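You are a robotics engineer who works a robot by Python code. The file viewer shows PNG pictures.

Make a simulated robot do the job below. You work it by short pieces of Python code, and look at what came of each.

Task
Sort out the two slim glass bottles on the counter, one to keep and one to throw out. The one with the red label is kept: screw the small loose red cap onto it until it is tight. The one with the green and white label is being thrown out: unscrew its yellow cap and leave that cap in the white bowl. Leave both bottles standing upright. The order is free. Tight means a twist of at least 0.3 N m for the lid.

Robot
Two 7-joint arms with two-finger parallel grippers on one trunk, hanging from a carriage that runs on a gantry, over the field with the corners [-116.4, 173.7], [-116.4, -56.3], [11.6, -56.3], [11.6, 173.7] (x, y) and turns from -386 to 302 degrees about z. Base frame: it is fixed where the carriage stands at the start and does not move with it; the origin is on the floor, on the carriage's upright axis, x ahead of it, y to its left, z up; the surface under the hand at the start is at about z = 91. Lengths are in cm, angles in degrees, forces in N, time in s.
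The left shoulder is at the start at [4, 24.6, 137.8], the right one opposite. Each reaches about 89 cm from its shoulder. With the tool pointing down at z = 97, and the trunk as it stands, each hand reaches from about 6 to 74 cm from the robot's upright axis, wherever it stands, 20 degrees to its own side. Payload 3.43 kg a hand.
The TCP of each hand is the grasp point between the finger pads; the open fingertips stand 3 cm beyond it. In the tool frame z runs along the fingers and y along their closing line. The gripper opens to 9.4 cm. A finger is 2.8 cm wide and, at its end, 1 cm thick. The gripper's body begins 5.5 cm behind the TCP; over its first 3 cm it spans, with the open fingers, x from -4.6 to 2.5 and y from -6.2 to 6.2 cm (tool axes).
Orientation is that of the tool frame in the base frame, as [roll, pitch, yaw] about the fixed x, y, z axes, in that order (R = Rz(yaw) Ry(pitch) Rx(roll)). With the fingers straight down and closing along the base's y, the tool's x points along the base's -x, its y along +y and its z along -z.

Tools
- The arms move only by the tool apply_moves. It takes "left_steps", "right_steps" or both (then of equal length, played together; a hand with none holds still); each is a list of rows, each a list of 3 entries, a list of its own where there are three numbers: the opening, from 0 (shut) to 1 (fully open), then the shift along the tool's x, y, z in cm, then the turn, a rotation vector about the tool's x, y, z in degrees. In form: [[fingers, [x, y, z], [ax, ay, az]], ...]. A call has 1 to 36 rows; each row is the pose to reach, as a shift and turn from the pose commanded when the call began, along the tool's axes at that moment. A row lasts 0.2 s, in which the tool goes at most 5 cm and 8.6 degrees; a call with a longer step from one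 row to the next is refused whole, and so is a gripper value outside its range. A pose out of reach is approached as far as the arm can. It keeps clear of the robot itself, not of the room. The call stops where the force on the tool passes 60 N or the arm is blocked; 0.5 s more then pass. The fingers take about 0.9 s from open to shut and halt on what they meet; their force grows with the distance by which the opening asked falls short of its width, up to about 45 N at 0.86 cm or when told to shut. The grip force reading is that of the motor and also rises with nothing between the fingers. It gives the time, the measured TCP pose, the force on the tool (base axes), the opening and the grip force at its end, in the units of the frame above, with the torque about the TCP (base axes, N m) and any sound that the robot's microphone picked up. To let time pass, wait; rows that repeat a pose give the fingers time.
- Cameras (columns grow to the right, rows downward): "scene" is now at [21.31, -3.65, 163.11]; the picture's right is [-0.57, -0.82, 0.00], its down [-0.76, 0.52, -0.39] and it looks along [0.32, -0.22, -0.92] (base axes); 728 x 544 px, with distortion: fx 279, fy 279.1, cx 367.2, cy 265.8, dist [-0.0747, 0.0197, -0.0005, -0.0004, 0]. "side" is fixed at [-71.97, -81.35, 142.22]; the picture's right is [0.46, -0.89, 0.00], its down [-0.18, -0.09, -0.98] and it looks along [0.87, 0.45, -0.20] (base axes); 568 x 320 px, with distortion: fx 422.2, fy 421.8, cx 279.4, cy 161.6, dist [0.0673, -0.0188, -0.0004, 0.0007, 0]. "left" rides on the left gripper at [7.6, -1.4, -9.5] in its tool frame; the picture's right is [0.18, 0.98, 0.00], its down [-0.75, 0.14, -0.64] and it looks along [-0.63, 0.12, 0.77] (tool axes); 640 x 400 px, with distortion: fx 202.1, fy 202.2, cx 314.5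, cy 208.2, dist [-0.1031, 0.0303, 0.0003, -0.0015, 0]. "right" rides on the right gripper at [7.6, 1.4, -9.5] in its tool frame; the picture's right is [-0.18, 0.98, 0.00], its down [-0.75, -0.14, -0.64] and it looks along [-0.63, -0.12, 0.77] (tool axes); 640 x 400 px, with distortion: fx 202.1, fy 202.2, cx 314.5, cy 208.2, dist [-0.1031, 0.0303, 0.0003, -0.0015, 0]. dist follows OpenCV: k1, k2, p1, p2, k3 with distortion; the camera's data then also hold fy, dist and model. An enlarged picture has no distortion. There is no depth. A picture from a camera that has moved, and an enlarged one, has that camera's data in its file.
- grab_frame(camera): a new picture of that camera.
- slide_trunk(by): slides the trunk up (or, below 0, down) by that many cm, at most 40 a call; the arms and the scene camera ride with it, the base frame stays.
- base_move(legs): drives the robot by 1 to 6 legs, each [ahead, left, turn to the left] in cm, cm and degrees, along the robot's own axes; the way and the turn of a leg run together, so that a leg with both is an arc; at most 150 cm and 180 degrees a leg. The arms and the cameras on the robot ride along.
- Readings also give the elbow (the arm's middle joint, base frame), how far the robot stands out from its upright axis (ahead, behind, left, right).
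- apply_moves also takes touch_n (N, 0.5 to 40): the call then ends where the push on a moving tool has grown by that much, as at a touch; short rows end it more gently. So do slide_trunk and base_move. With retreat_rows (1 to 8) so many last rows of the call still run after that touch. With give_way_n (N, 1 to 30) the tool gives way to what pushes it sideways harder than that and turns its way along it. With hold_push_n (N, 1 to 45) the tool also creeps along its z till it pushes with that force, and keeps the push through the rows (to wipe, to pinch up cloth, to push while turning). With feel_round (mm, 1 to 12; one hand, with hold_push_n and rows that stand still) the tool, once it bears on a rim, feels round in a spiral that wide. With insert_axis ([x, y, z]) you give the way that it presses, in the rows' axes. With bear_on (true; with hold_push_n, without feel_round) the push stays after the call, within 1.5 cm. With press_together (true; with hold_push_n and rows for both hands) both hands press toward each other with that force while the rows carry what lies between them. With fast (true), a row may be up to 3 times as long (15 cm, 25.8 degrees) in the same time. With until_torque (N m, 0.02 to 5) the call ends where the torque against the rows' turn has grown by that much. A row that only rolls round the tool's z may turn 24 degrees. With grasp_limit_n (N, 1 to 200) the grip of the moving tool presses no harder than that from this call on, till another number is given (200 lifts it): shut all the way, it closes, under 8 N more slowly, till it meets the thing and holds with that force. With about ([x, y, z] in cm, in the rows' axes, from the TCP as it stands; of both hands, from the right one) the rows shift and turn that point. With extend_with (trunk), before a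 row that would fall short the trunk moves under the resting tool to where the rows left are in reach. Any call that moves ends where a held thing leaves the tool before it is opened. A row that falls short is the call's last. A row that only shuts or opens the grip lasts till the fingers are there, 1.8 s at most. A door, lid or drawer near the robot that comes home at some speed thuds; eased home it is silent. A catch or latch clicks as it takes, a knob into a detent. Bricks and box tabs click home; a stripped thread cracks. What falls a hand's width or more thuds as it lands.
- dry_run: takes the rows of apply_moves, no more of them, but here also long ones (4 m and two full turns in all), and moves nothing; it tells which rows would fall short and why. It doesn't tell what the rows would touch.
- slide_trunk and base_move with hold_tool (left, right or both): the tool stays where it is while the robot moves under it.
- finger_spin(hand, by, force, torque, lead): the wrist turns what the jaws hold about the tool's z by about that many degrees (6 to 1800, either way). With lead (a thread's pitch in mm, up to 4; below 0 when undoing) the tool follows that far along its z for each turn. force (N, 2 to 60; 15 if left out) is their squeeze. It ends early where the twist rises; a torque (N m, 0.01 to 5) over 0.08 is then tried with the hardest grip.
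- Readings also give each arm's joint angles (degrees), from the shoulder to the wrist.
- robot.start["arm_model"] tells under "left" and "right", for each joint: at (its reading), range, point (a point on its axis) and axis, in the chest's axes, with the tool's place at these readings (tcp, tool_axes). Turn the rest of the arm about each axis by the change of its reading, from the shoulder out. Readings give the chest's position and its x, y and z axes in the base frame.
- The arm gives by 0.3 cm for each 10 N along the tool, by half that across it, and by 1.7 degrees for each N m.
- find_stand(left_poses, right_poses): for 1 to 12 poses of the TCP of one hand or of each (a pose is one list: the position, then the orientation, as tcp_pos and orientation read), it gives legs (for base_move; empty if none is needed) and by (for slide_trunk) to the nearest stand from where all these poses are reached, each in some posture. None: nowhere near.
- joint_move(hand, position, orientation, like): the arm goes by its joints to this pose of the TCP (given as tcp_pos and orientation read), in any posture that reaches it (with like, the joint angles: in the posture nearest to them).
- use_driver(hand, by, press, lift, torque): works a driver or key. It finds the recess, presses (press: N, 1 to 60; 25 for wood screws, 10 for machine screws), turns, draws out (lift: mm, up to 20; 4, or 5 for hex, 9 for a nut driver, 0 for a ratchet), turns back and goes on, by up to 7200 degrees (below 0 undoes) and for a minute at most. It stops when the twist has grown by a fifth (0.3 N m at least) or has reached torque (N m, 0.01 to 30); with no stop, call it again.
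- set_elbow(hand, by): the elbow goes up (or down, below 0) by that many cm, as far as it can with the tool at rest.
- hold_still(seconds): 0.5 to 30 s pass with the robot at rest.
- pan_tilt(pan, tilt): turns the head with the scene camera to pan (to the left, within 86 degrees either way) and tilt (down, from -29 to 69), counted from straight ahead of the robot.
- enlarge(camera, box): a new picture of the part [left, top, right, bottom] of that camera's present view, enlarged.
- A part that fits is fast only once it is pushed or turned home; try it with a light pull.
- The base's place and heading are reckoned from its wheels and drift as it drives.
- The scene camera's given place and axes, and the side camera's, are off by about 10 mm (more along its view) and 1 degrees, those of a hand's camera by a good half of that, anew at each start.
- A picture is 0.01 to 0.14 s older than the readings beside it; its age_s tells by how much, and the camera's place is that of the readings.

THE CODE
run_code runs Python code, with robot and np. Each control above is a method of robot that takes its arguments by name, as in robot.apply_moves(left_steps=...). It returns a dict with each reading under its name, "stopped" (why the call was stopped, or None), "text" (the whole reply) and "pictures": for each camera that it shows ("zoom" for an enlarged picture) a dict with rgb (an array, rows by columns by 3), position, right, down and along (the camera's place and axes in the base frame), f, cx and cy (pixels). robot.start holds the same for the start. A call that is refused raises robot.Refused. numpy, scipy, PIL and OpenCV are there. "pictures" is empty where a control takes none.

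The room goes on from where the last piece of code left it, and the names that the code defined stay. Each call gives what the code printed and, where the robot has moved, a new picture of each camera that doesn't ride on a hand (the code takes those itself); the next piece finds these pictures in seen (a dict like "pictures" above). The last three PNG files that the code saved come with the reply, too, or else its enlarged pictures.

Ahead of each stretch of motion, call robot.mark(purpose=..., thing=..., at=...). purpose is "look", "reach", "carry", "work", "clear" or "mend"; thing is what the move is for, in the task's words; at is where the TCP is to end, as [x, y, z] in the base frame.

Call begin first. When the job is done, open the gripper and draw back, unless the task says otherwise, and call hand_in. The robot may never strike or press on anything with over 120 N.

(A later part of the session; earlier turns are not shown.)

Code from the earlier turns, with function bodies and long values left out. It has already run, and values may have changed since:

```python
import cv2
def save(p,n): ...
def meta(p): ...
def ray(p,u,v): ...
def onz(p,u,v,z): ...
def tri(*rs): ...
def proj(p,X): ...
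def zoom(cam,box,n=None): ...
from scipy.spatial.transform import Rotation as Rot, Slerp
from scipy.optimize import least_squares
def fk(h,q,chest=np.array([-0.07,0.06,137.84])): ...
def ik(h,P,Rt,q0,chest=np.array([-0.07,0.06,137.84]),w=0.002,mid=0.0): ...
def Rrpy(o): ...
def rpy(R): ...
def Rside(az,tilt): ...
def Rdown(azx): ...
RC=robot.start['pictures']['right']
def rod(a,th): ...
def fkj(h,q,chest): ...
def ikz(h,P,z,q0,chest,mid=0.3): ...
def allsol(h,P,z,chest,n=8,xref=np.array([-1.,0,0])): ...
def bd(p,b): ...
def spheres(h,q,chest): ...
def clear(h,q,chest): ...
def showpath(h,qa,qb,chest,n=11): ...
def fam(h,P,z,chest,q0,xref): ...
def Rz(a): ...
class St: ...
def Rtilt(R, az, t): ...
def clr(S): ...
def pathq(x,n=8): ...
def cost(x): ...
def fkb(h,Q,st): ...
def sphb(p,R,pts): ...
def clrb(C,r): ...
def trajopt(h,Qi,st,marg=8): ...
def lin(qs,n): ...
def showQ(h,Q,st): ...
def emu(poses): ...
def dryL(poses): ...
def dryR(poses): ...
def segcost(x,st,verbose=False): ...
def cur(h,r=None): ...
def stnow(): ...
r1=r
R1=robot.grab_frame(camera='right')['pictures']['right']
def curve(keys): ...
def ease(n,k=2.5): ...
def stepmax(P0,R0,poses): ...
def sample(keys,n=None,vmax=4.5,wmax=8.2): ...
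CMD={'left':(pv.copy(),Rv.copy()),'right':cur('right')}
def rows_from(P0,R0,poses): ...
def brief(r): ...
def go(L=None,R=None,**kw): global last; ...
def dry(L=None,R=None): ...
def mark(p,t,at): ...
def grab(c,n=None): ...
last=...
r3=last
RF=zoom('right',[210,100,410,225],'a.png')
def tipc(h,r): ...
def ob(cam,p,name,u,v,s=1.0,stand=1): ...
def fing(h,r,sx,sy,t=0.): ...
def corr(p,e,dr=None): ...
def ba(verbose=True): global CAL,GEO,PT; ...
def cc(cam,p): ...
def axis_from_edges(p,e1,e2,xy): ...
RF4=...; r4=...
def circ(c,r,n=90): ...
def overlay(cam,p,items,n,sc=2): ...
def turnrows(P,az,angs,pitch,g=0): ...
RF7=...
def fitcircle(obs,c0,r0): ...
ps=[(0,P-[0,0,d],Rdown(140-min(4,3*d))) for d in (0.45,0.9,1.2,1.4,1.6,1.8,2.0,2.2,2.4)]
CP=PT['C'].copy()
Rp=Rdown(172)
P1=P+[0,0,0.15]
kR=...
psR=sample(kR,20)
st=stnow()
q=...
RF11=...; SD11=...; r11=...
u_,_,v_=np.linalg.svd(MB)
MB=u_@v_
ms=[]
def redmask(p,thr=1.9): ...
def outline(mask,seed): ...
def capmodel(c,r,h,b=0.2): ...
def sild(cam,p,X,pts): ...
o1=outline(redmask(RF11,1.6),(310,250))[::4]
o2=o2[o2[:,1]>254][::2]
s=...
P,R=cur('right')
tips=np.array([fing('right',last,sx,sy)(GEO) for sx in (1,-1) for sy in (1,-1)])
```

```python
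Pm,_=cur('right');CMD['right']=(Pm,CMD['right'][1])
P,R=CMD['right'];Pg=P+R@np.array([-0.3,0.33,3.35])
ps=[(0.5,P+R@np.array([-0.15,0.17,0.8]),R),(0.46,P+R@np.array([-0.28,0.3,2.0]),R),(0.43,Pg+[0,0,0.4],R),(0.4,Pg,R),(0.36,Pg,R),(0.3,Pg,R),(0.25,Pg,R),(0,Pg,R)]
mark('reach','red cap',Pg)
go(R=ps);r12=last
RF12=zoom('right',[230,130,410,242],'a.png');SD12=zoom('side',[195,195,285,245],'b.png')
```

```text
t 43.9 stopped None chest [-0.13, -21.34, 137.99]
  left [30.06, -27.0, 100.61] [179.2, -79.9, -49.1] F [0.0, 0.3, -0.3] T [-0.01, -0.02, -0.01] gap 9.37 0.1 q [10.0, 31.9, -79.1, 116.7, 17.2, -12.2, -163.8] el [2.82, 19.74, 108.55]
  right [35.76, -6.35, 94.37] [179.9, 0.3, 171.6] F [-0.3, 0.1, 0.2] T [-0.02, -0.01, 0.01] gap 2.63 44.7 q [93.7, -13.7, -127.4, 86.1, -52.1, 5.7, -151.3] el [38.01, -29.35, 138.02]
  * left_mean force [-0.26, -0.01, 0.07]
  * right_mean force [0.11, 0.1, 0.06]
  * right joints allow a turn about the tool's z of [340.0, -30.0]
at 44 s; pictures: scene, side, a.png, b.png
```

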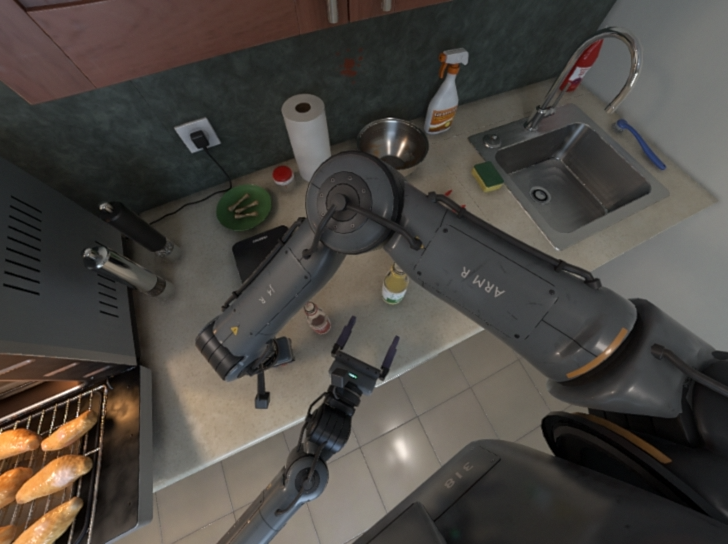

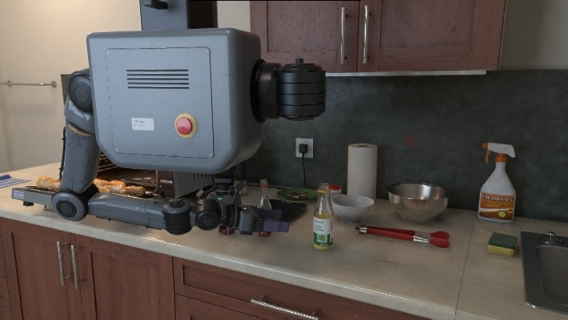

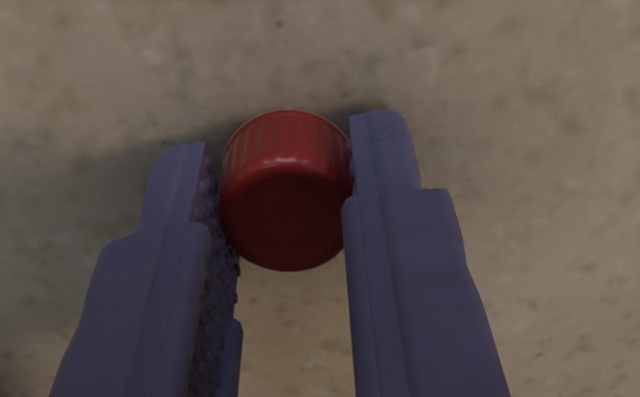

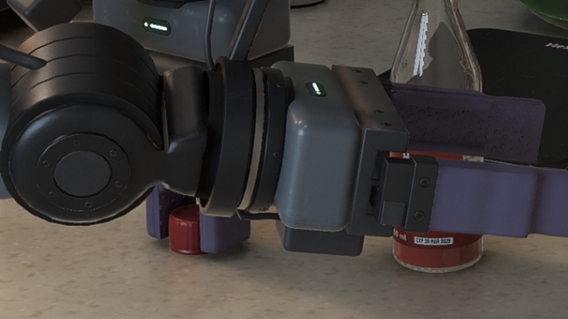

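```python
RB=PT['M'][:2].copy();Rr=Rside(-30,10);Gr=np.r_[RB,98.2]
P,R=CMD['right'];Rh=Rdown(184)
kR=[(0,P,R),(0,P+[0.1,0,10],Rdown(173)),(0,[36.6,-9,115],Rdown(177)),(0,[38.3,-14.5,117.6],Rdown(182)),(0,np.r_[RB,117.6],Rh)]
psR=sample(kR,16);psR+=[psR[-1]]*6
kL=[(1,*CMD['left']),(1,[28,-21.5,100.4],Rside(-43,10)),(1,[28.6,-15,100.1],Rside(-34,10)),(1,Gr-7*Rr[:,2],Rr),(0.75,Gr,Rr)]
psL=[kL[0]]*3+sample(kL,19)
def handpts(P,R,gap):
    g=gap/2;L=[[x,s*(g+t),z] for x in(-1.4,1.4) for s in(-1,1) for t in(0,1.5) for z in(3,1,-1,-3,-5.5)]
    L+=[[x,y,z] for x in(-4.6,-1,2.5) for y in(-6.2,-3,0,3,6.2) for z in(-5.5,-8.5,-11)]+[[x,y,z] for x in(6.5,11) for y in(-3,0,3) for z in(-8,-13)]
    return P+np.array(L)@R.T
for a,b in zip(psL,psR):
    A=handpts(a[1],a[2],9.4*a[0]);B=handpts(b[1],b[2],2.6);Bl=B[B[:,2]<110.5]
    print(a[1],b[1],'L-bottle',(np.linalg.norm(A[:,:2]-RB,axis=1).min()-2.35).round(1),'L-R',np.linalg.norm(A[:,None]-B[None],axis=2).min().round(1),'R-bottle',(np.linalg.norm(Bl[:,:2]-RB,axis=1).min()-2.35).round(1) if len(Bl) else None)
ok=dry(L=psL,R=psR)
```

```text
[ 30.03 -27.06 100.6 ] [35.65 -6.27 94.98] L-bottle 4.4 L-R 5.3 R-bottle 3.0
[ 30.03 -27.06 100.6 ] [35.66 -6.27 96.61] L-bottle 4.4 L-R 5.2 R-bottle 3.0
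[ 30.03 -27.06 100.6 ] [35.68 -6.27 98.86] L-bottle 4.4 L-R 5.3 R-bottle 3.0
[ 29.78 -26.64 100.59] [ 35.7   -6.27 101.1 ] L-bottle 4.3 L-R 5.6 R-bottle 3.0
[ 29.25 -25.69 100.56] [ 35.74  -6.27 103.31] L-bottle 4.1 L-R 6.8 R-bottle 3.0
[ 28.62 -24.35 100.51] [ 35.79  -6.32 105.57] L-bottle 3.5 L-R 6.5 R-bottle 7.2
[ 28.18 -22.99 100.46] [ 35.89  -6.62 108.  ] L-bottle 3.1 L-R 5.8 R-bottle 6.9
[ 28.   -21.61 100.4 ] [ 36.04  -7.13 110.44] L-bottle 2.8 L-R 6.4 R-bottle 6.3
[ 28.03 -20.   100.35] [ 36.25  -7.83 112.67] L-bottle 2.8 L-R 7.9 R-bottle 5.6
[ 28.11 -18.13 100.3 ] [ 36.49  -8.65 114.46] L-bottle 3.6 L-R 9.6 R-bottle None
[ 28.26 -16.4  100.23] [ 36.84  -9.79 115.78] L-bottle 4.7 L-R 10.1 R-bottle None
[ 28.45 -15.25 100.16] [ 37.45 -11.8  116.95] L-bottle 5.4 L-R 10.9 R-bottle None
[ 28.79 -14.99 100.06] [ 38.16 -14.06 117.58] L-bottle 5.5 L-R 11.6 R-bottle None
[ 29.99 -14.96  99.89] [ 38.85 -16.15 117.6 ] L-bottle 4.9 L-R 11.8 R-bottle None
[ 31.73 -14.95  99.68] [ 39.38 -17.69 117.6 ] L-bottle 4.1 L-R 11.5 R-bottle None
[ 33.42 -14.94  99.45] [ 39.62 -18.38 117.6 ] L-bottle 3.7 L-R 10.8 R-bottle None
[ 34.74 -15.07  99.23] [ 39.62 -18.38 117.6 ] L-bottle 2.5 L-R 9.7 R-bottle None
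[ 36.01 -15.55  99.  ] [ 39.62 -18.38 117.6 ] L-bottle 1.5 L-R 8.5 R-bottle None
[ 37.25 -16.3   98.75] [ 39.62 -18.38 117.6 ] L-bottle 1.0 L-R 7.4 R-bottle None
[ 38.44 -17.25  98.49] [ 39.62 -18.38 117.6 ] L-bottle 1.1 L-R 6.3 R-bottle None
[ 39.27 -18.03  98.29] [ 39.62 -18.38 117.6 ] L-bottle 1.1 L-R 5.7 R-bottle None
[ 39.62 -18.38  98.2 ] [ 39.62 -18.38 117.6 ] L-bottle 1.3 L-R 5.5 R-bottle None
every row is in reach
at 44 s; pictures: scene, side
```

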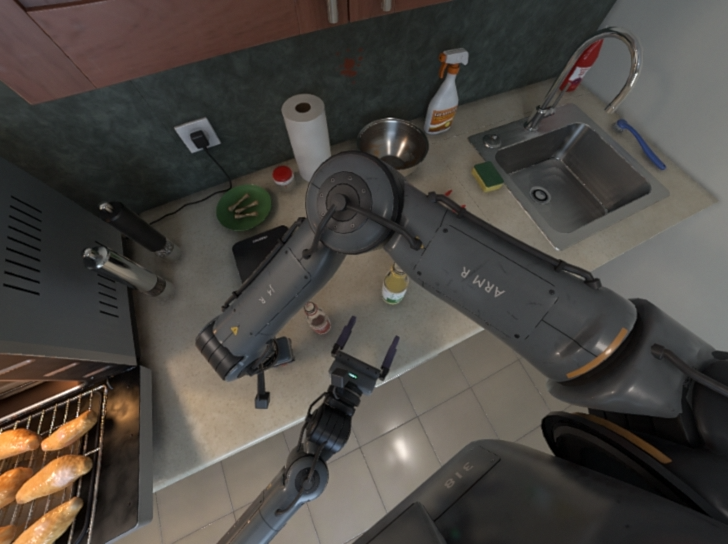

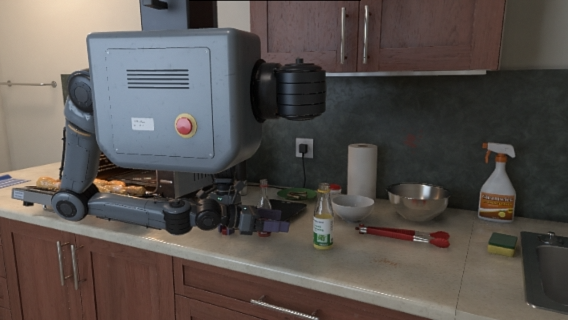

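```python
kL=[(1,*CMD['left']),(1,[28,-21.5,100.4],Rside(-43,10)),(1,[28.8,-14.8,100.1],Rside(-34,10)),(1,Gr-8*Rr[:,2],Rr),(1,Gr-4*Rr[:,2],Rr),(0.8,Gr,Rr)]
psL=[kL[0]]*3+sample(kL,19)
mark('carry','red cap',psR[-1][1])
go(L=psL,R=psR);r13=last
L13=zoom('left',[150,0,500,260],'a.png');RF13=zoom('right',[230,90,410,202],'b.png');SD13=zoom('side',[215,150,315,240],'c.png')
print(meta(L13))
```

```text
t 49.1 stopped None chest [-0.13, -21.33, 137.99]
  left [39.58, -18.37, 98.11] [178.5, -79.9, -28.4] F [0.2, 0.2, 0.0] T [0.0, 0.04, -0.01] gap 7.39 0.1 q [8.4, 30.6, -71.0, 108.9, 28.2, -12.5, -160.3] el [2.77, 18.95, 107.98]
  right [39.68, -18.41, 117.75] [179.9, 0.2, -176.1] F [-0.1, 0.2, 0.7] T [0.0, -0.01, 0.0] gap 2.61 44.3 q [122.1, 14.6, -114.1, 114.8, -63.2, 21.6, -165.4] el [37.48, -45.97, 154.81]
  * left joints allow a turn about the tool's z of [20.0, -310.0]
  * right joints allow a turn about the tool's z of [340.0, -10.0]
{'position': array([ 33.32, -13.17, 107.35]), 'right': array([-0.46, -0.87,  0.19]), 'down': array([-0.73,  0.26, -0.63]), 'along': array([ 0.5 , -0.43, -0.76]), 'f': 283.3, 'cx': 302.9, 'cy': 318.1, 'age_s': 0.019}
at 49 s; pictures: scene, side, a.png, b.png, c.png
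```

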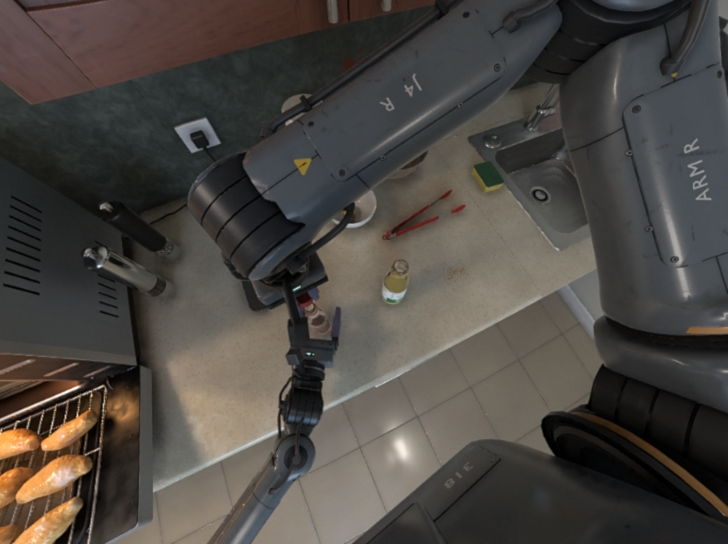

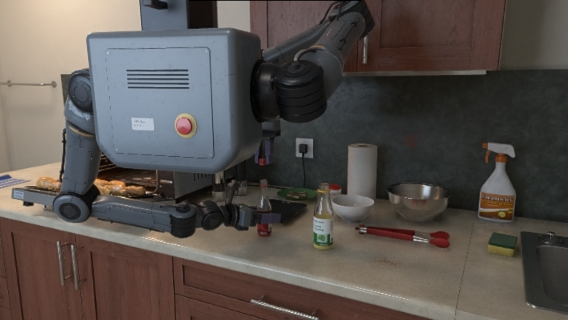

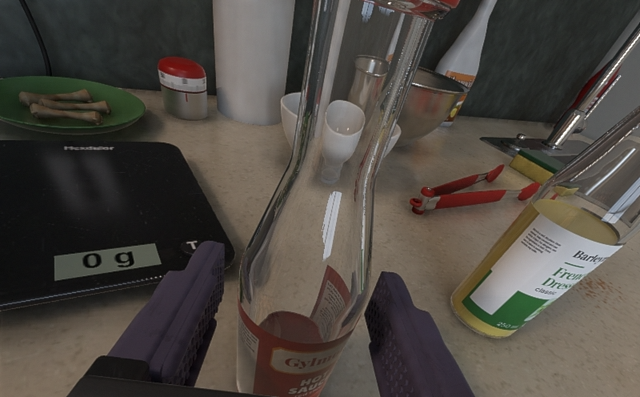

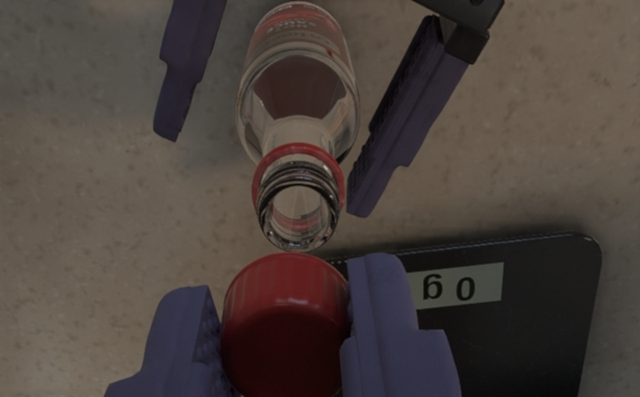

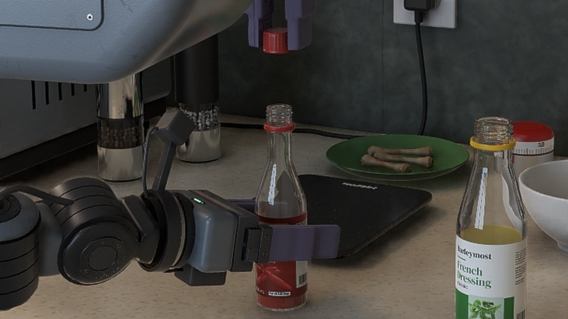

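```python
PLn,RLn=cur('left')
for e1,e2 in (((240,290),(366,305)),((305,60),(415,75)),((236,380),(333,385))):
    print(axis_from_edges(cc('left',L13),e1,e2,PLn))
print(tri(ray(cc('right',RF13),298,216),ray(cc('side',SD13),279,107)))
print(axis_from_edges(cc('side',SD13),(256,208),(306,208),PLn))
print(proj(cc('left',L13),[fing('left',last,1,s)(GEO) for s in (-1,1)]))
```

```text
{'az': np.float64(-38.0), 'left_of_guess': 0.11, 'diam': 4.59, 'z': 99.4}
{'az': np.float64(-37.6), 'left_of_guess': 0.17, 'diam': 2.22, 'z': 106.2}
{'az': np.float64(-39.3), 'left_of_guess': -0.07, 'diam': 5.06, 'z': 92.2}
(array([ 39.72, -18.32, 109.09]), [0.01445904013156076, 0.014459040131560005])
{'az': np.float64(29.3), 'left_of_guess': -0.13, 'diam': 4.45, 'z': 99.9}
[[222.3  245.  ]
 [380.14 272.7 ]]
at 49 s; pictures: none, as the robot has not moved
```

```python
Gr2=Gr+[0.05,0.08,0]
mark('reach','bottle with the red label',Gr2)
go(L=[(0.65,Gr2,Rr),(0.54,Gr2,Rr),(0.46,Gr2,Rr),(0,Gr2,Rr)]);r14=last
RF14=zoom('right',[250,125,380,206],'a.png');SD14=zoom('side',[216,145,311,198],'b.png');SC14=zoom('scene',[250,265,371,355],'c.png')
L14=zoom('left',[150,0,500,260])
```

```text
t 50.4 stopped None chest [-0.12, -21.33, 137.99]
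  left [39.67, -18.37, 98.11] [178.2, -79.9, -28.1] F [-0.2, 0.5, -0.6] T [-0.02, -0.04, 0.01] gap 4.98 42.9 q [8.4, 30.8, -70.9, 109.0, 28.1, -12.4, -160.1] el [2.41, 18.93, 107.81]
  right [39.68, -18.41, 117.76] [179.9, 0.3, -176.1] F [0.5, -0.5, -0.5] T [0.02, -0.01, -0.01] gap 2.61 43.9 q [122.1, 14.6, -114.1, 114.8, -63.2, 21.6, -165.4] el [37.48, -45.97, 154.81]
  * left_mean force [0.1, 0.18, 0.36]
  * right_mean force [0.13, 0.13, 0.0]
  * left joints allow a turn about the tool's z of [20.0, -310.0]
at 50 s; pictures: scene, side, a.png, b.png, c.png
```

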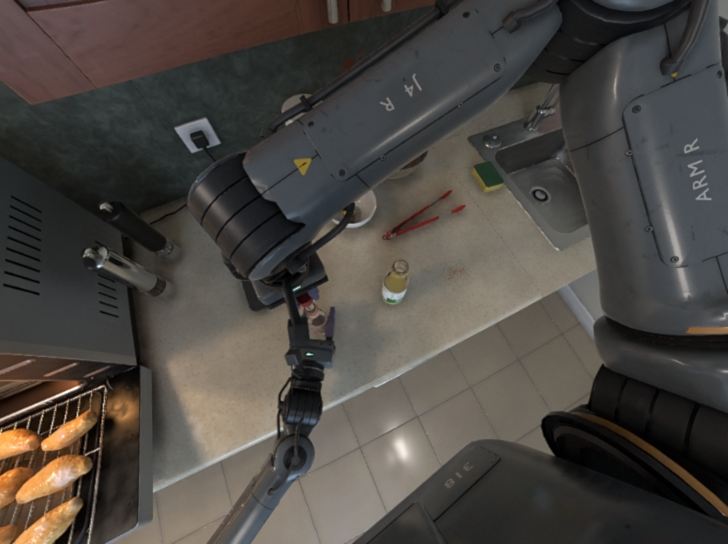

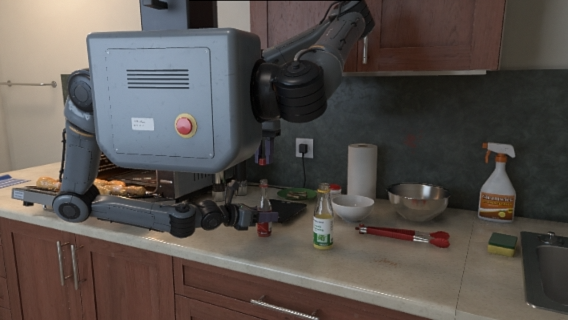

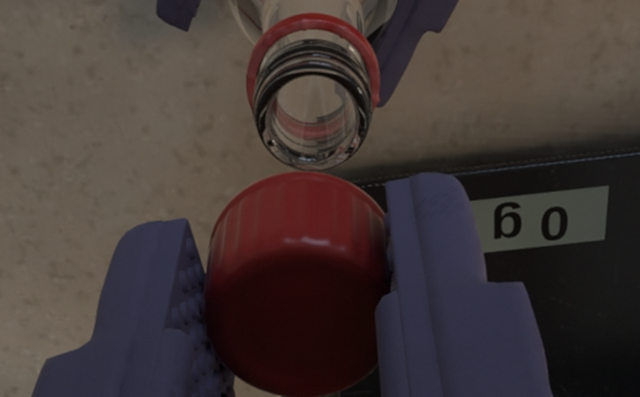

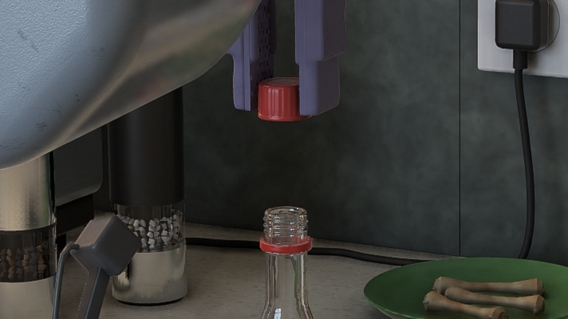

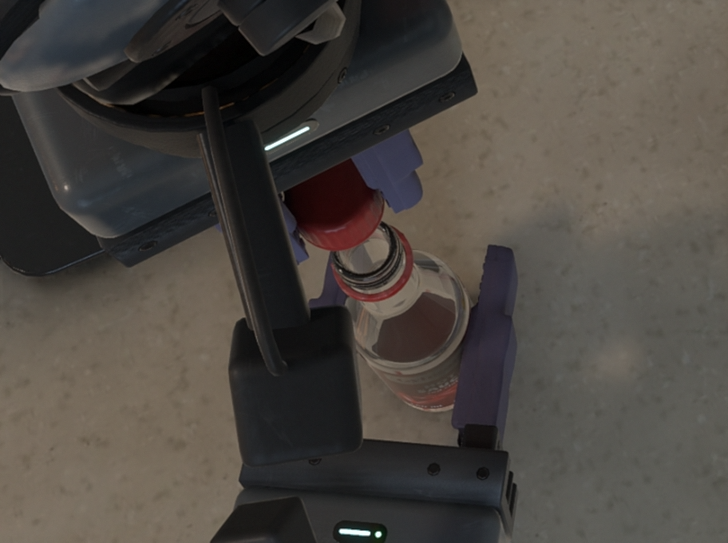

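```python
def ringmodel(c,r,h=0.28): return np.vstack([circ(c,r,120),circ(np.array(c)-[0,0,h],r,120)])
capobs=[('right',RF14,[(211,245),(222,212),(245,189),(270,177),(300,172),(335,177),(362,191),(380,208),(205,300),(215,345),(240,378),(270,393),(330,392),(362,377)],1),
 ('side',SD14,[(258.5,90),(258.5,112),(268,120),(283,121.5),(298,120),(270,78.5),(284,77)],1.5),
 ('scene',SC14,[(384,205),(378,228),(360,245),(338,250),(315,245)],1)]
ringobs=[('right',RF14,[(247,80),(252,55),(268,31),(290,17),(314,13),(340,19),(362,34),(376,56),(381,80)],1),
 ('side',SD14,[(259.5,244),(312.5,244),(286,254),(270,252),(302,252)],1.5),
 ('scene',SC14,[(413,262),(408,282),(394,296),(374,302),(352,297),(337,282),(407,239)],1)]
def fit(model,obs,x0,prior=None):
    f=lambda x:np.r_[np.concatenate([w*(sild(c,p,model(x),pts)+0.5) for c,p,pts,w in obs]),prior(x) if prior else []]
    s=least_squares(f,x0,diff_step=2e-4);return s.x,s.fun.round(1)
xc,fc=fit(lambda x:capmodel(x[:3],x[3],x[4]),capobs,[39.7,-18.4,116.2,1.33,1.89]);print(xc,fc)
xr,fr=fit(lambda x:ringmodel(x[:3],x[3]),ringobs,[39.7,-18.4,107.5,1.4]);print(xr,fr)
m=tri(ray(cc('right',RF14),312,118),ray(cc('side',SD14),285.5,211));print(m)
P,R=cur('right');print('cap in tool',R.T@(xc[:3]-P))
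it=[(capmodel(xc[:3],*xc[3:])[:240:2],(0,255,0)),(ringmodel(xr[:3],xr[3])[::2],(0,255,255)),(circ([xr[0],xr[1],109.1],1.0),(255,255,0))]
overlay('right',RF14,it,'a.png');overlay('side',SD14,it,'b.png')
```

```text
[ 39.52 -18.44 116.06   1.35   1.83] [-0.9 -0.4  0.9  1.5  1.5  0.9  0.4 -0.8  2.4  3.7 -0.9 -2.3 -0.5  0.5  1.5  1.1  0.6 -0.2  0.6  1.   0.3 -3.7 -5.5 -5.1 -2.5 -0.3]
[ 39.7  -18.37 107.46   1.37] [ 0.9  0.9  0.7  0.2  0.3  0.7  0.2 -0.1 -0.7  0.4 -1.1 -0.3  0.9  0.1 -0.4 -2.3 -2.4 -1.3  0.1  0.9  0.1]
(array([ 39.66, -18.39, 109.12]), [0.0229671637365596, 0.0229671637365562])
cap in tool [ 0.17 -0.03  1.7 ]
at 50 s; pictures: a.png, b.png
```

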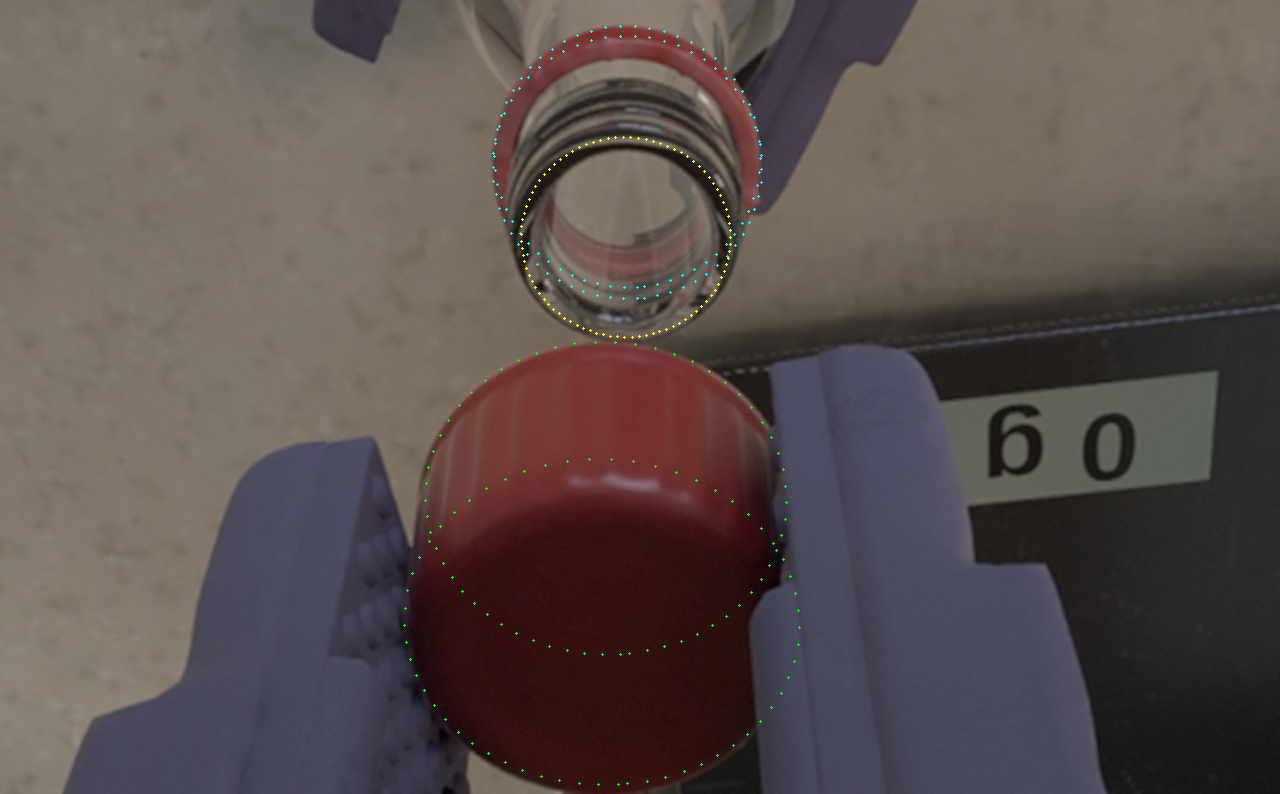

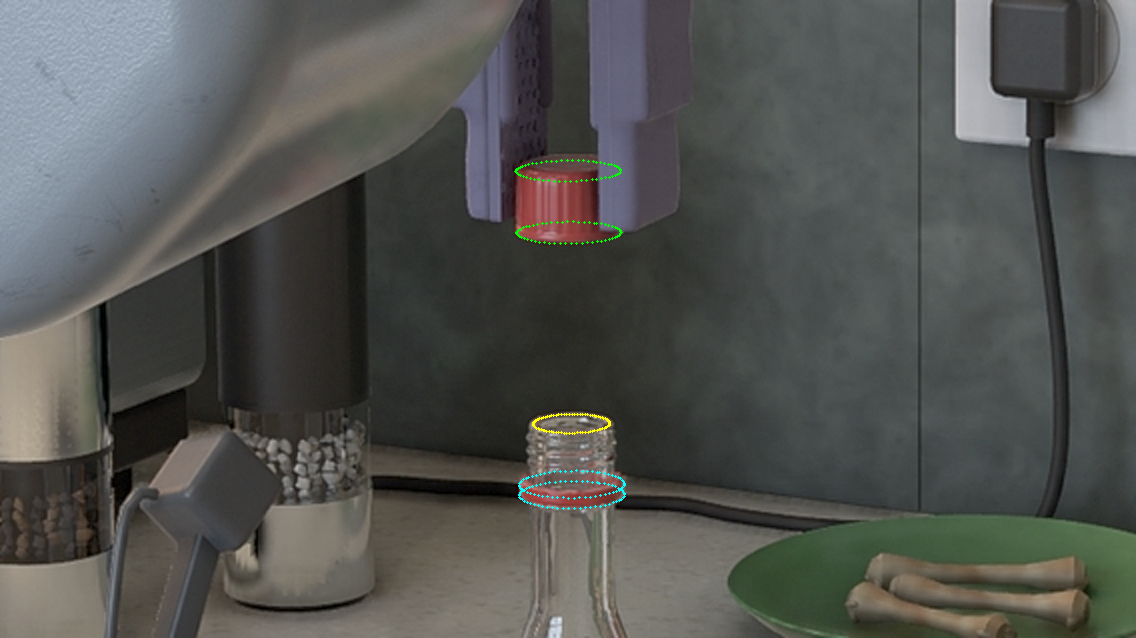

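```python
P,R=CMD['right'];Pt=P+[0.1,0.05,-4.8]
mark('carry','red cap',Pt)
go(R=sample([(0,P,R),(0,Pt,R)],5));r15=last
RF15=zoom('right',[250,135,380,216],'a.png');SD15=zoom('side',[216,150,311,203],'b.png');SC15=zoom('scene',[250,265,371,355],'c.png')
```

```text
t 51.8 stopped None chest [-0.13, -21.34, 137.99]
  left [39.67, -18.37, 98.11] [178.4, -79.9, -28.2] F [0.8, 0.6, -0.2] T [0.02, -0.04, 0.01] gap 4.98 43.6 q [8.4, 30.8, -70.9, 109.0, 28.1, -12.4, -160.1] el [2.41, 18.93, 107.81]
  right [39.79, -18.44, 113.06] [179.9, 0.4, -175.9] F [0.4, 0.0, 0.3] T [0.01, 0.03, 0.01] gap 2.61 43.9 q [116.9, 13.0, -117.2, 113.7, -60.8, 15.7, -165.7] el [39.14, -44.6, 151.89]
  * right joints allow a turn about the tool's z of [340.0, -10.0]
at 52 s; pictures: scene, side, a.png, b.png, c.png
```

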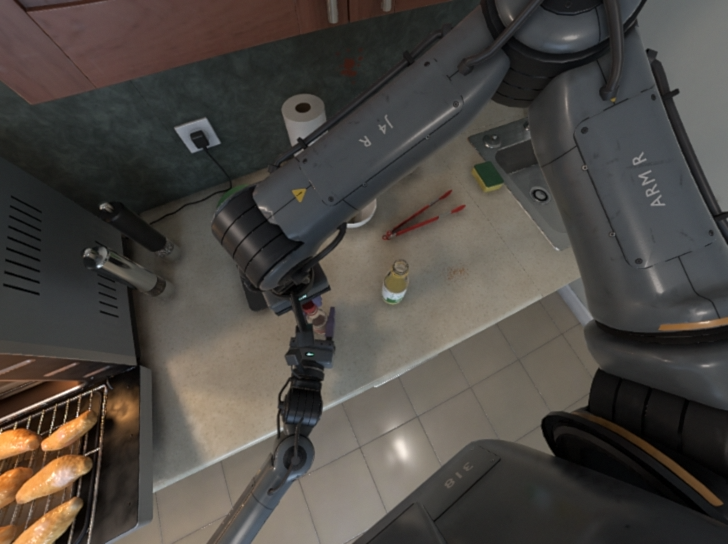

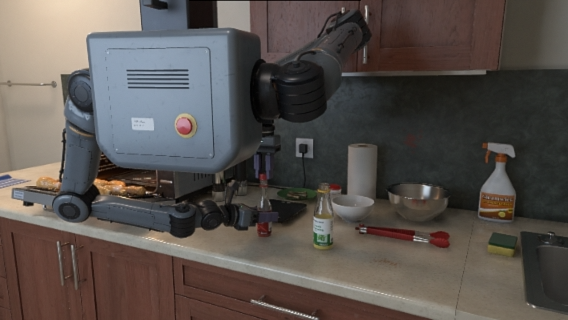

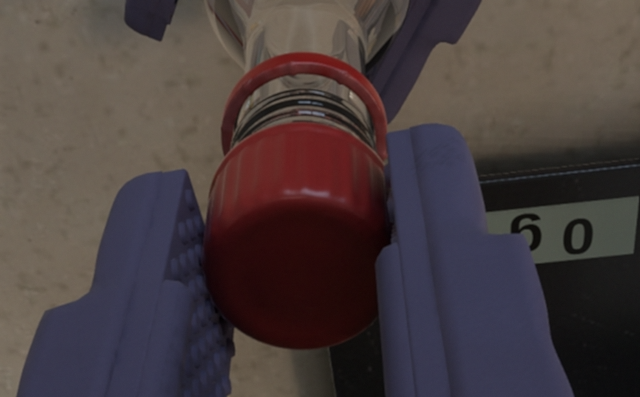

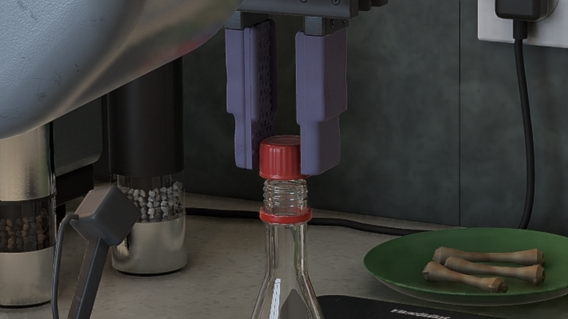

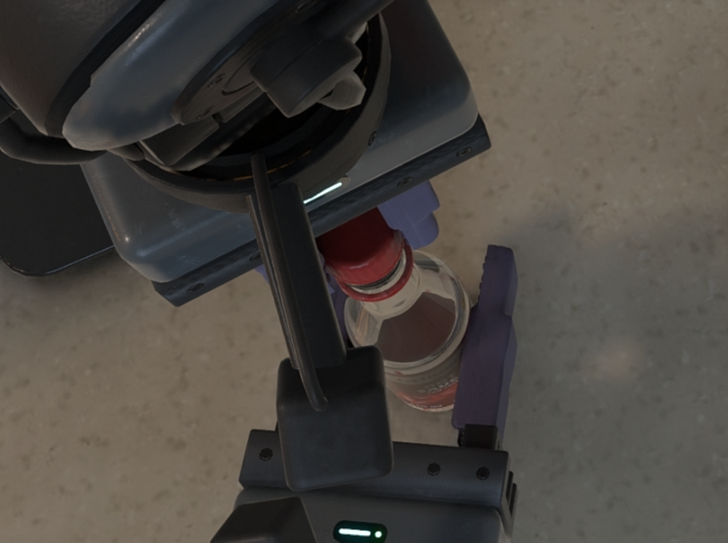

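```python
P,R=CMD['right']
ps=[(0,P-[0,0,d],R) for d in (0.3,0.6,0.85,1.1,1.3,1.45,1.6,1.75,1.9,2.05,2.15)]
mark('carry','red cap',ps[-1][1])
go(R=ps,touch_n=4);r16=last
RF16=zoom('right',[250,135,380,216],'a.png');SD16=zoom('side',[216,150,311,203],'b.png')
```

```text
t 54.0 stopped stopped in row 9 (right hand): the force on the tool changed by as much as was asked; the commanded pose now lies on the row's line, as far along as the tool got chest [-0.12, -21.33, 137.99]
  left [39.7, -18.36, 98.11] [178.4, -80.0, -28.2] F [0.8, -0.1, 1.6] T [-0.02, -0.05, 0.0] gap 4.98 43.5 q [8.4, 30.8, -70.9, 109.0, 28.1, -12.4, -160.1] el [2.41, 18.93, 107.81]
  right [39.78, -18.31, 111.55] [179.9, 0.1, -176.1] F [-1.1, -1.0, 0.6] T [0.0, 0.05, -0.03] gap 2.61 44.3 q [115.2, 12.5, -118.2, 113.1, -60.1, 14.1, -166.0] el [39.31, -44.28, 150.9]
  * right joints allow a turn about the tool's z of [340.0, -10.0]
  * stopped in row 9 (right hand) the force on the tool changed by as much as was asked; the commanded pose now lies on the row's line, as far along as the tool got
at 54 s; pictures: scene, side, a.png, b.png
```

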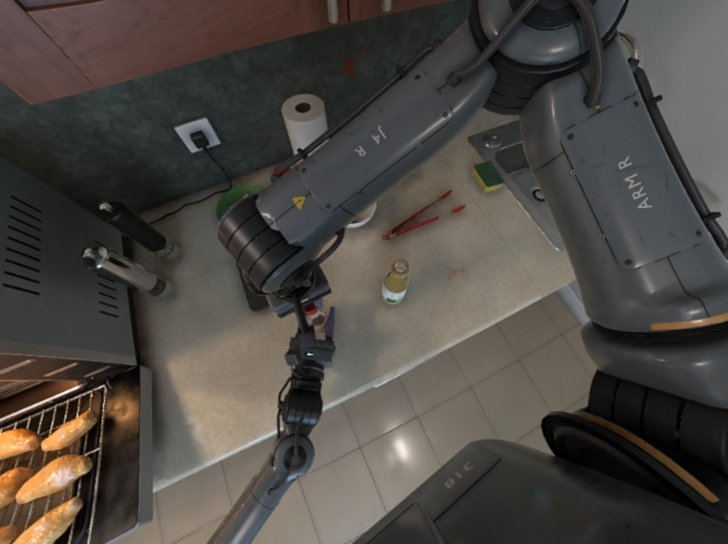

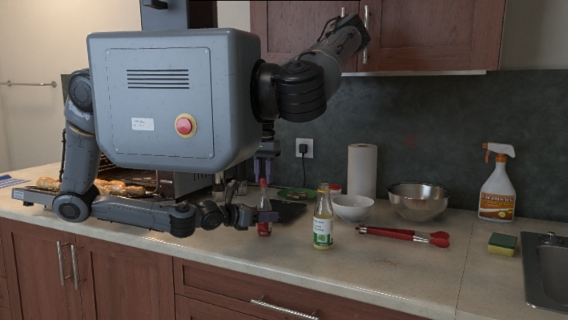

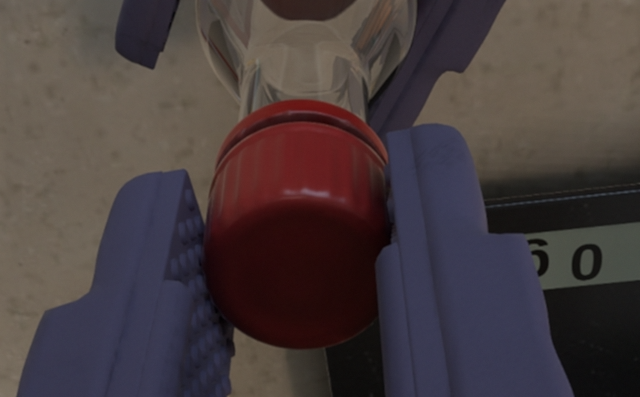

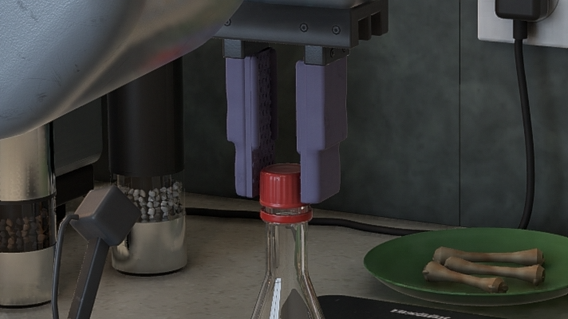

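```python
P,_=CMD['right'];az=184.;CMD['right']=(P,Rdown(az))
ecc=np.array([0.08,0,0]);C0=P+Rdown(az)@ecc
angs=np.cumsum([0,8,16,21,21,21,21,21,21,20,16,12,9,7]+[5]*22)
ps=[(0,C0-Rdown(az-a)@ecc-[0,0,0.12+0.3*a/360],Rdown(az-a)) for a in angs];print(angs[-1],len(ps))
if dry(R=ps):
    mark('work','red cap',ps[-1][1])
    go(R=ps,until_torque=0.3);r17=last
    RF17=zoom('right',[250,135,380,216],'a.png');SD17=zoom('side',[216,150,311,203],'b.png');L17=zoom('left',[150,0,500,260],'c.png')
```

```text
324 36
every row is in reach
t 59.2 stopped stopped in row 24 (right hand): the torque grew by the amount asked; the commanded pose is now the measured one chest [-0.13, -21.33, 138.01]
  left [39.67, -18.33, 98.03] [178.2, -79.8, -28.2] F [0.9, 0.3, 0.9] T [0.0, 0.03, 0.39] gap 4.98 43.4 q [8.6, 30.7, -70.9, 109.0, 27.9, -12.6, -160.0] el [2.76, 19.0, 107.88]
  right [39.73, -18.24, 111.28] [179.7, 0.3, -73.0] F [-0.6, 0.1, 0.2] T [-0.02, 0.02, -0.36] gap 2.61 44.1 q [107.2, 15.4, -109.7, 111.7, -69.8, 10.3, 87.9] el [40.75, -45.73, 146.92]
  * right joints allow a turn about the tool's z of [80.0, -270.0]
  * stopped in row 24 (right hand) the torque grew by the amount asked; the commanded pose is now the measured one
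at 59 s; pictures: scene, side, a.png, b.png, c.png
```

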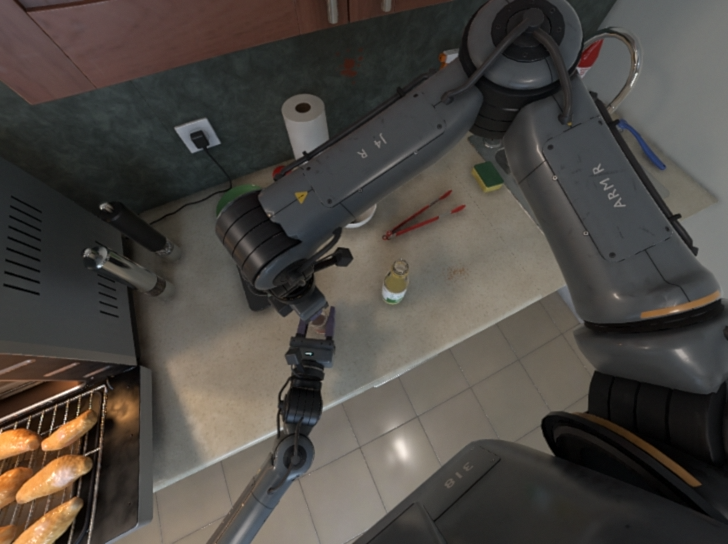

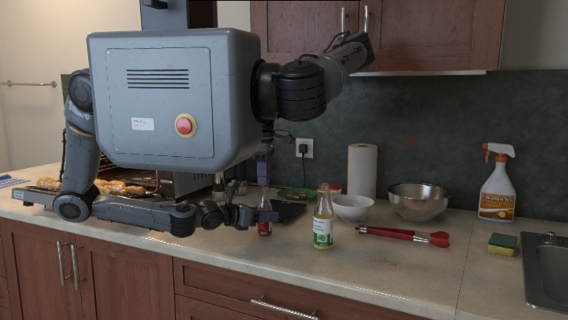

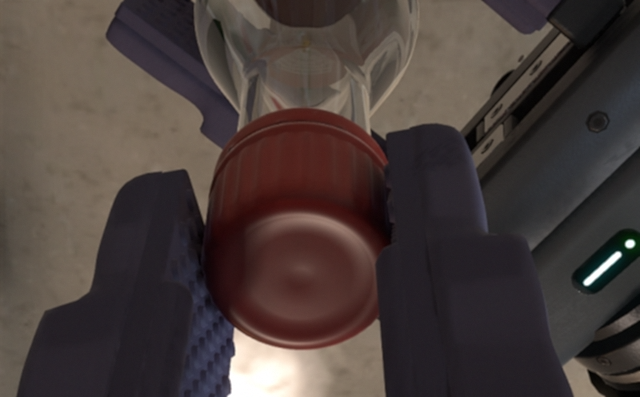

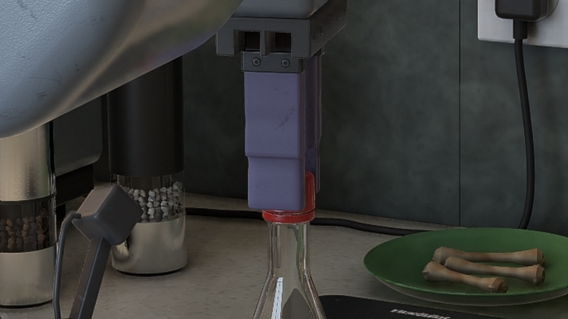

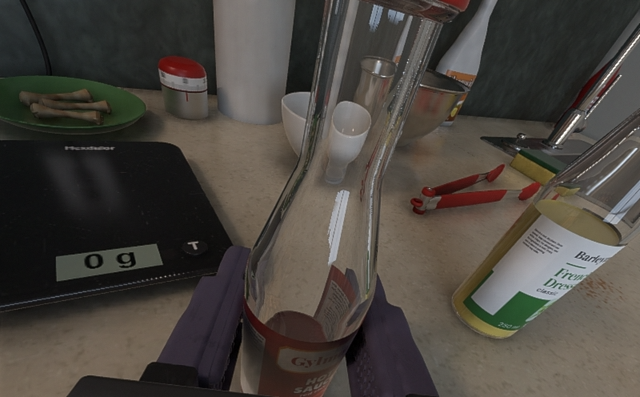

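```python
def twist(d,n=3):
    P,R=CMD['right']
    return go(R=[(0,P,R@Rot.from_euler('z',d*(i+1)/n,degrees=True).as_matrix()) for i in range(n)]+[(0,P,R@Rot.from_euler('z',d,degrees=True).as_matrix())]*2)
mark('work','red cap',CMD['right'][0])
twist(5);print(last['text'])
```

```text
t 60.4 stopped None chest [-0.13, -21.34, 138.01]
  left [39.65, -18.37, 98.03] [178.1, -79.8, -29.3] F [-0.2, 0.6, 0.3] T [-0.02, -0.02, -0.43] gap 4.98 43.1 q [9.2, 31.4, -70.9, 109.0, 26.4, -12.1, -159.0] el [2.6, 19.42, 107.93]
  right [39.73, -18.27, 111.28] [179.6, 0.3, -76.8] F [0.0, 0.5, 0.2] T [-0.01, -0.01, 0.41] gap 2.62 44.2 q [106.8, 15.5, -109.2, 111.6, -70.3, 10.1, 91.7] el [40.71, -45.49, 146.6]
  * left_mean force [0.59, 0.47, -0.24]
  * right_mean force [-0.21, 0.05, -0.61]
  * right joints allow a turn about the tool's z of [80.0, -280.0]
time_s: 60.4
left_tcp_pos: [39.65, -18.37, 98.03]
left_orientation: [178.1, -79.8, -29.3]
left_contact_force: [-0.2, 0.6, 0.3]
left_mean force: [0.59, 0.47, -0.24]
left_ft_torque: [-0.02, -0.02, -0.43]
left_finger_gap: 4.98
left_grip_force: 43.1
left_joint angles: [9.2, 31.4, -70.9, 109.0, 26.4, -12.1, -159.0]
left_elbow: [2.6, 19.42, 107.93]
right_tcp_pos: [39.73, -18.27, 111.28]
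right_orientation: [179.6, 0.3, -76.8]
right_contact_force: [0.0, 0.5, 0.2]
right_mean force: [-0.21, 0.05, -0.61]
right_ft_torque: [-0.01, -0.01, 0.41]
right_finger_gap: 2.62
right_grip_force: 44.2
right_joint angles: [106.8, 15.5, -109.2, 111.6, -70.3, 10.1, 91.7]
right_elbow: [40.71, -45.49, 146.6]
right joints allow a turn about the tool's z of: [80.0, -280.0]
trunk travel left (down, up): [-61.3, 16.8]
robot x, y, heading: [-0.33, -21.54, 9.9]
stands out: [44.8, 9.4, 47.1, 37.5]
chest position: [-0.13, -21.34, 138.01]
chest axes: [[0.9857, 0.1687, 0.0], [-0.1687, 0.9857, 0.0], [0.0, 0.0, 1.0]]
head pan, tilt: [-34.5, 66.8]
at 60 s; pictures: scene, side
```

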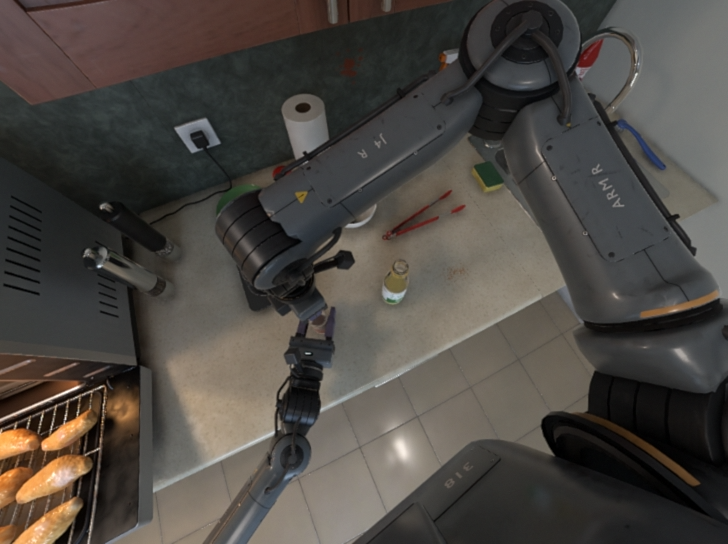

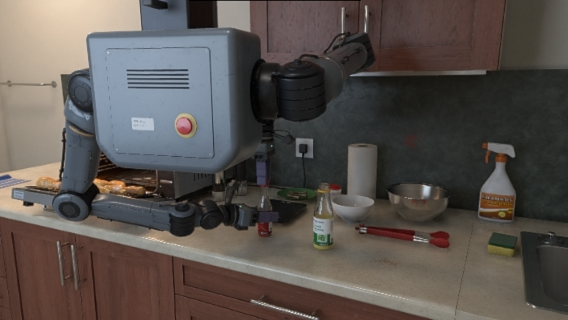

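```python
twist(5)
RF18=zoom('right',[250,135,380,216],'a.png');L18=zoom('left',[150,0,500,260],'b.png')
```

```text
t 61.5 stopped None chest [-0.13, -21.34, 138.02]
  left [39.68, -18.37, 98.18] [178.2, -80.0, -29.6] F [-0.7, -0.6, 0.5] T [-0.01, -0.08, -0.54] gap 4.98 43.8 q [9.2, 31.5, -70.9, 109.0, 26.3, -12.0, -159.0] el [3.12, 19.4, 108.25]
  right [39.69, -18.25, 111.27] [179.7, 0.1, -81.9] F [0.1, 0.3, -0.8] T [0.0, -0.03, 0.53] gap 2.62 44.3 q [106.3, 15.6, -108.6, 111.6, -71.0, 9.7, 96.6] el [40.51, -45.77, 146.48]
  * left_mean force [-0.92, 0.04, -0.51]
  * right_mean force [-0.04, -0.67, -0.69]
  * right joints allow a turn about the tool's z of [70.0, -280.0]
at 62 s; pictures: scene, side, a.png, b.png
```

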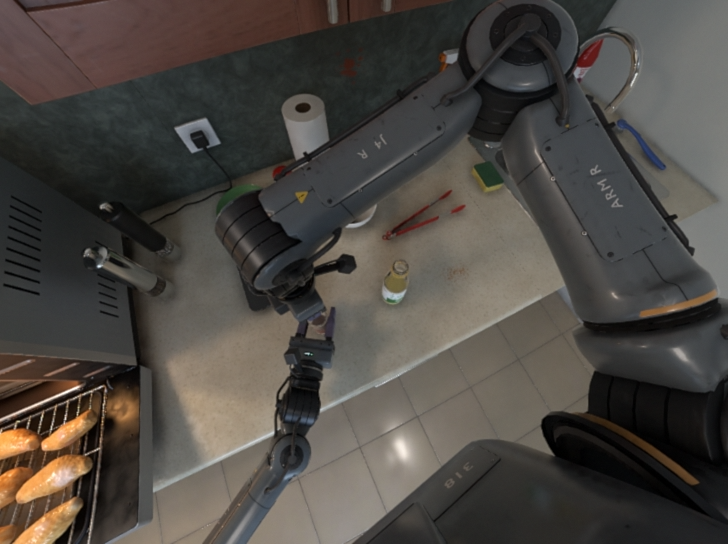

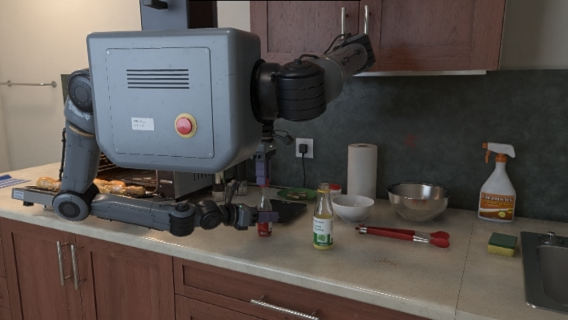

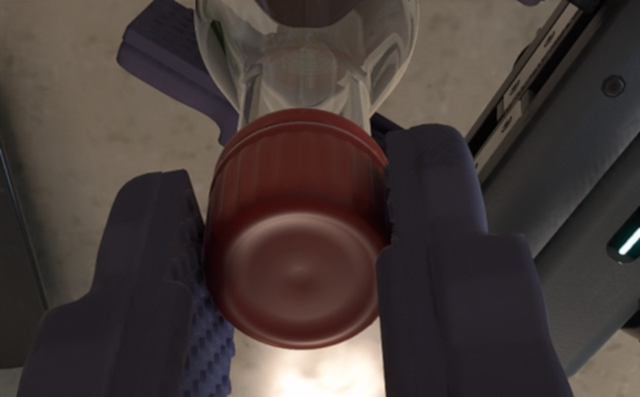

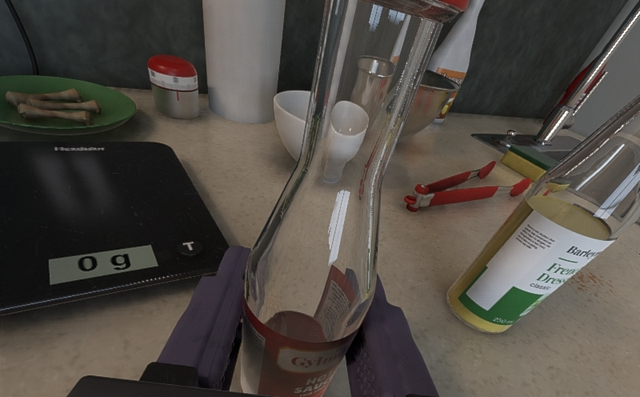

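```python
P,R=CMD['right'];PLc,RLc=CMD['left']
psR=[(0.6,P,R)]*4+sample([(0.6,P,R),(0.7,P+[0,0,6],R),(0.9,[39,-25,123],R),(1,[38,-36,125],R)],14)
psL=[(0,PLc,RLc)]*4+[(1,PLc,RLc)]*5+sample([(1,PLc,RLc),(1,PLc-14*RLc[:,2],RLc)],9)
if dry(L=psL,R=psR):
    mark('clear','red cap',psR[-1][1])
    go(R=psR[:3])
    if last['right_finger_gap']>4:
        go(L=psL[4:],R=psR[4:])
    F1=zoom('side',[235,168,385,255],'a.png');F2=zoom('scene',[270,175,450,345],'b.png');F3=zoom('left',[200,0,460,220],'c.png')
```

```text
every row is in reach
t 62.7 stopped None chest [-0.12, -21.33, 138.01]
  left [39.73, -18.32, 98.18] [178.5, -79.8, -29.0] F [0.0, 0.3, 0.9] T [0.1, -0.05, 0.01] gap 4.98 43.4 q [8.8, 31.0, -70.9, 109.0, 27.4, -12.4, -159.7] el [2.67, 18.95, 107.78]
  right [39.67, -18.23, 111.3] [179.7, 0.3, -82.4] F [-0.4, -0.4, 0.5] T [0.0, 0.02, 0.01] gap 5.62 0.1 q [106.3, 15.7, -108.4, 111.6, -71.1, 9.8, 97.1] el [40.81, -45.86, 146.39]
  * left_mean force [-0.2, 0.3, 0.43]
  * right_mean force [0.33, 0.1, -0.73]
  * right joints allow a turn about the tool's z of [70.0, -280.0]
t 66.0 stopped None chest [-0.12, -21.34, 137.99]
  left [27.81, -11.3, 100.66] [179.1, -79.8, -29.6] F [0.6, 0.2, 0.6] T [0.02, 0.01, -0.01] gap 9.39 0.2 q [-4.1, 50.1, -74.2, 127.0, 36.9, -5.1, -165.6] el [-5.24, 27.06, 113.89]
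  right [38.06, -36.0, 124.75] [179.7, 0.1, -82.4] F [-0.2, -0.4, 1.4] T [-0.03, -0.01, -0.04] gap 9.23 0.1 q [139.9, 45.0, -120.1, 133.8, -71.8, 29.6, 86.4] el [29.13, -63.62, 156.89]
  * left joints allow a turn about the tool's z of [10.0, -350.0]
  * right joints allow a turn about the tool's z of [80.0, -260.0]
at 66 s; pictures: scene, side, a.png, b.png, c.png
```

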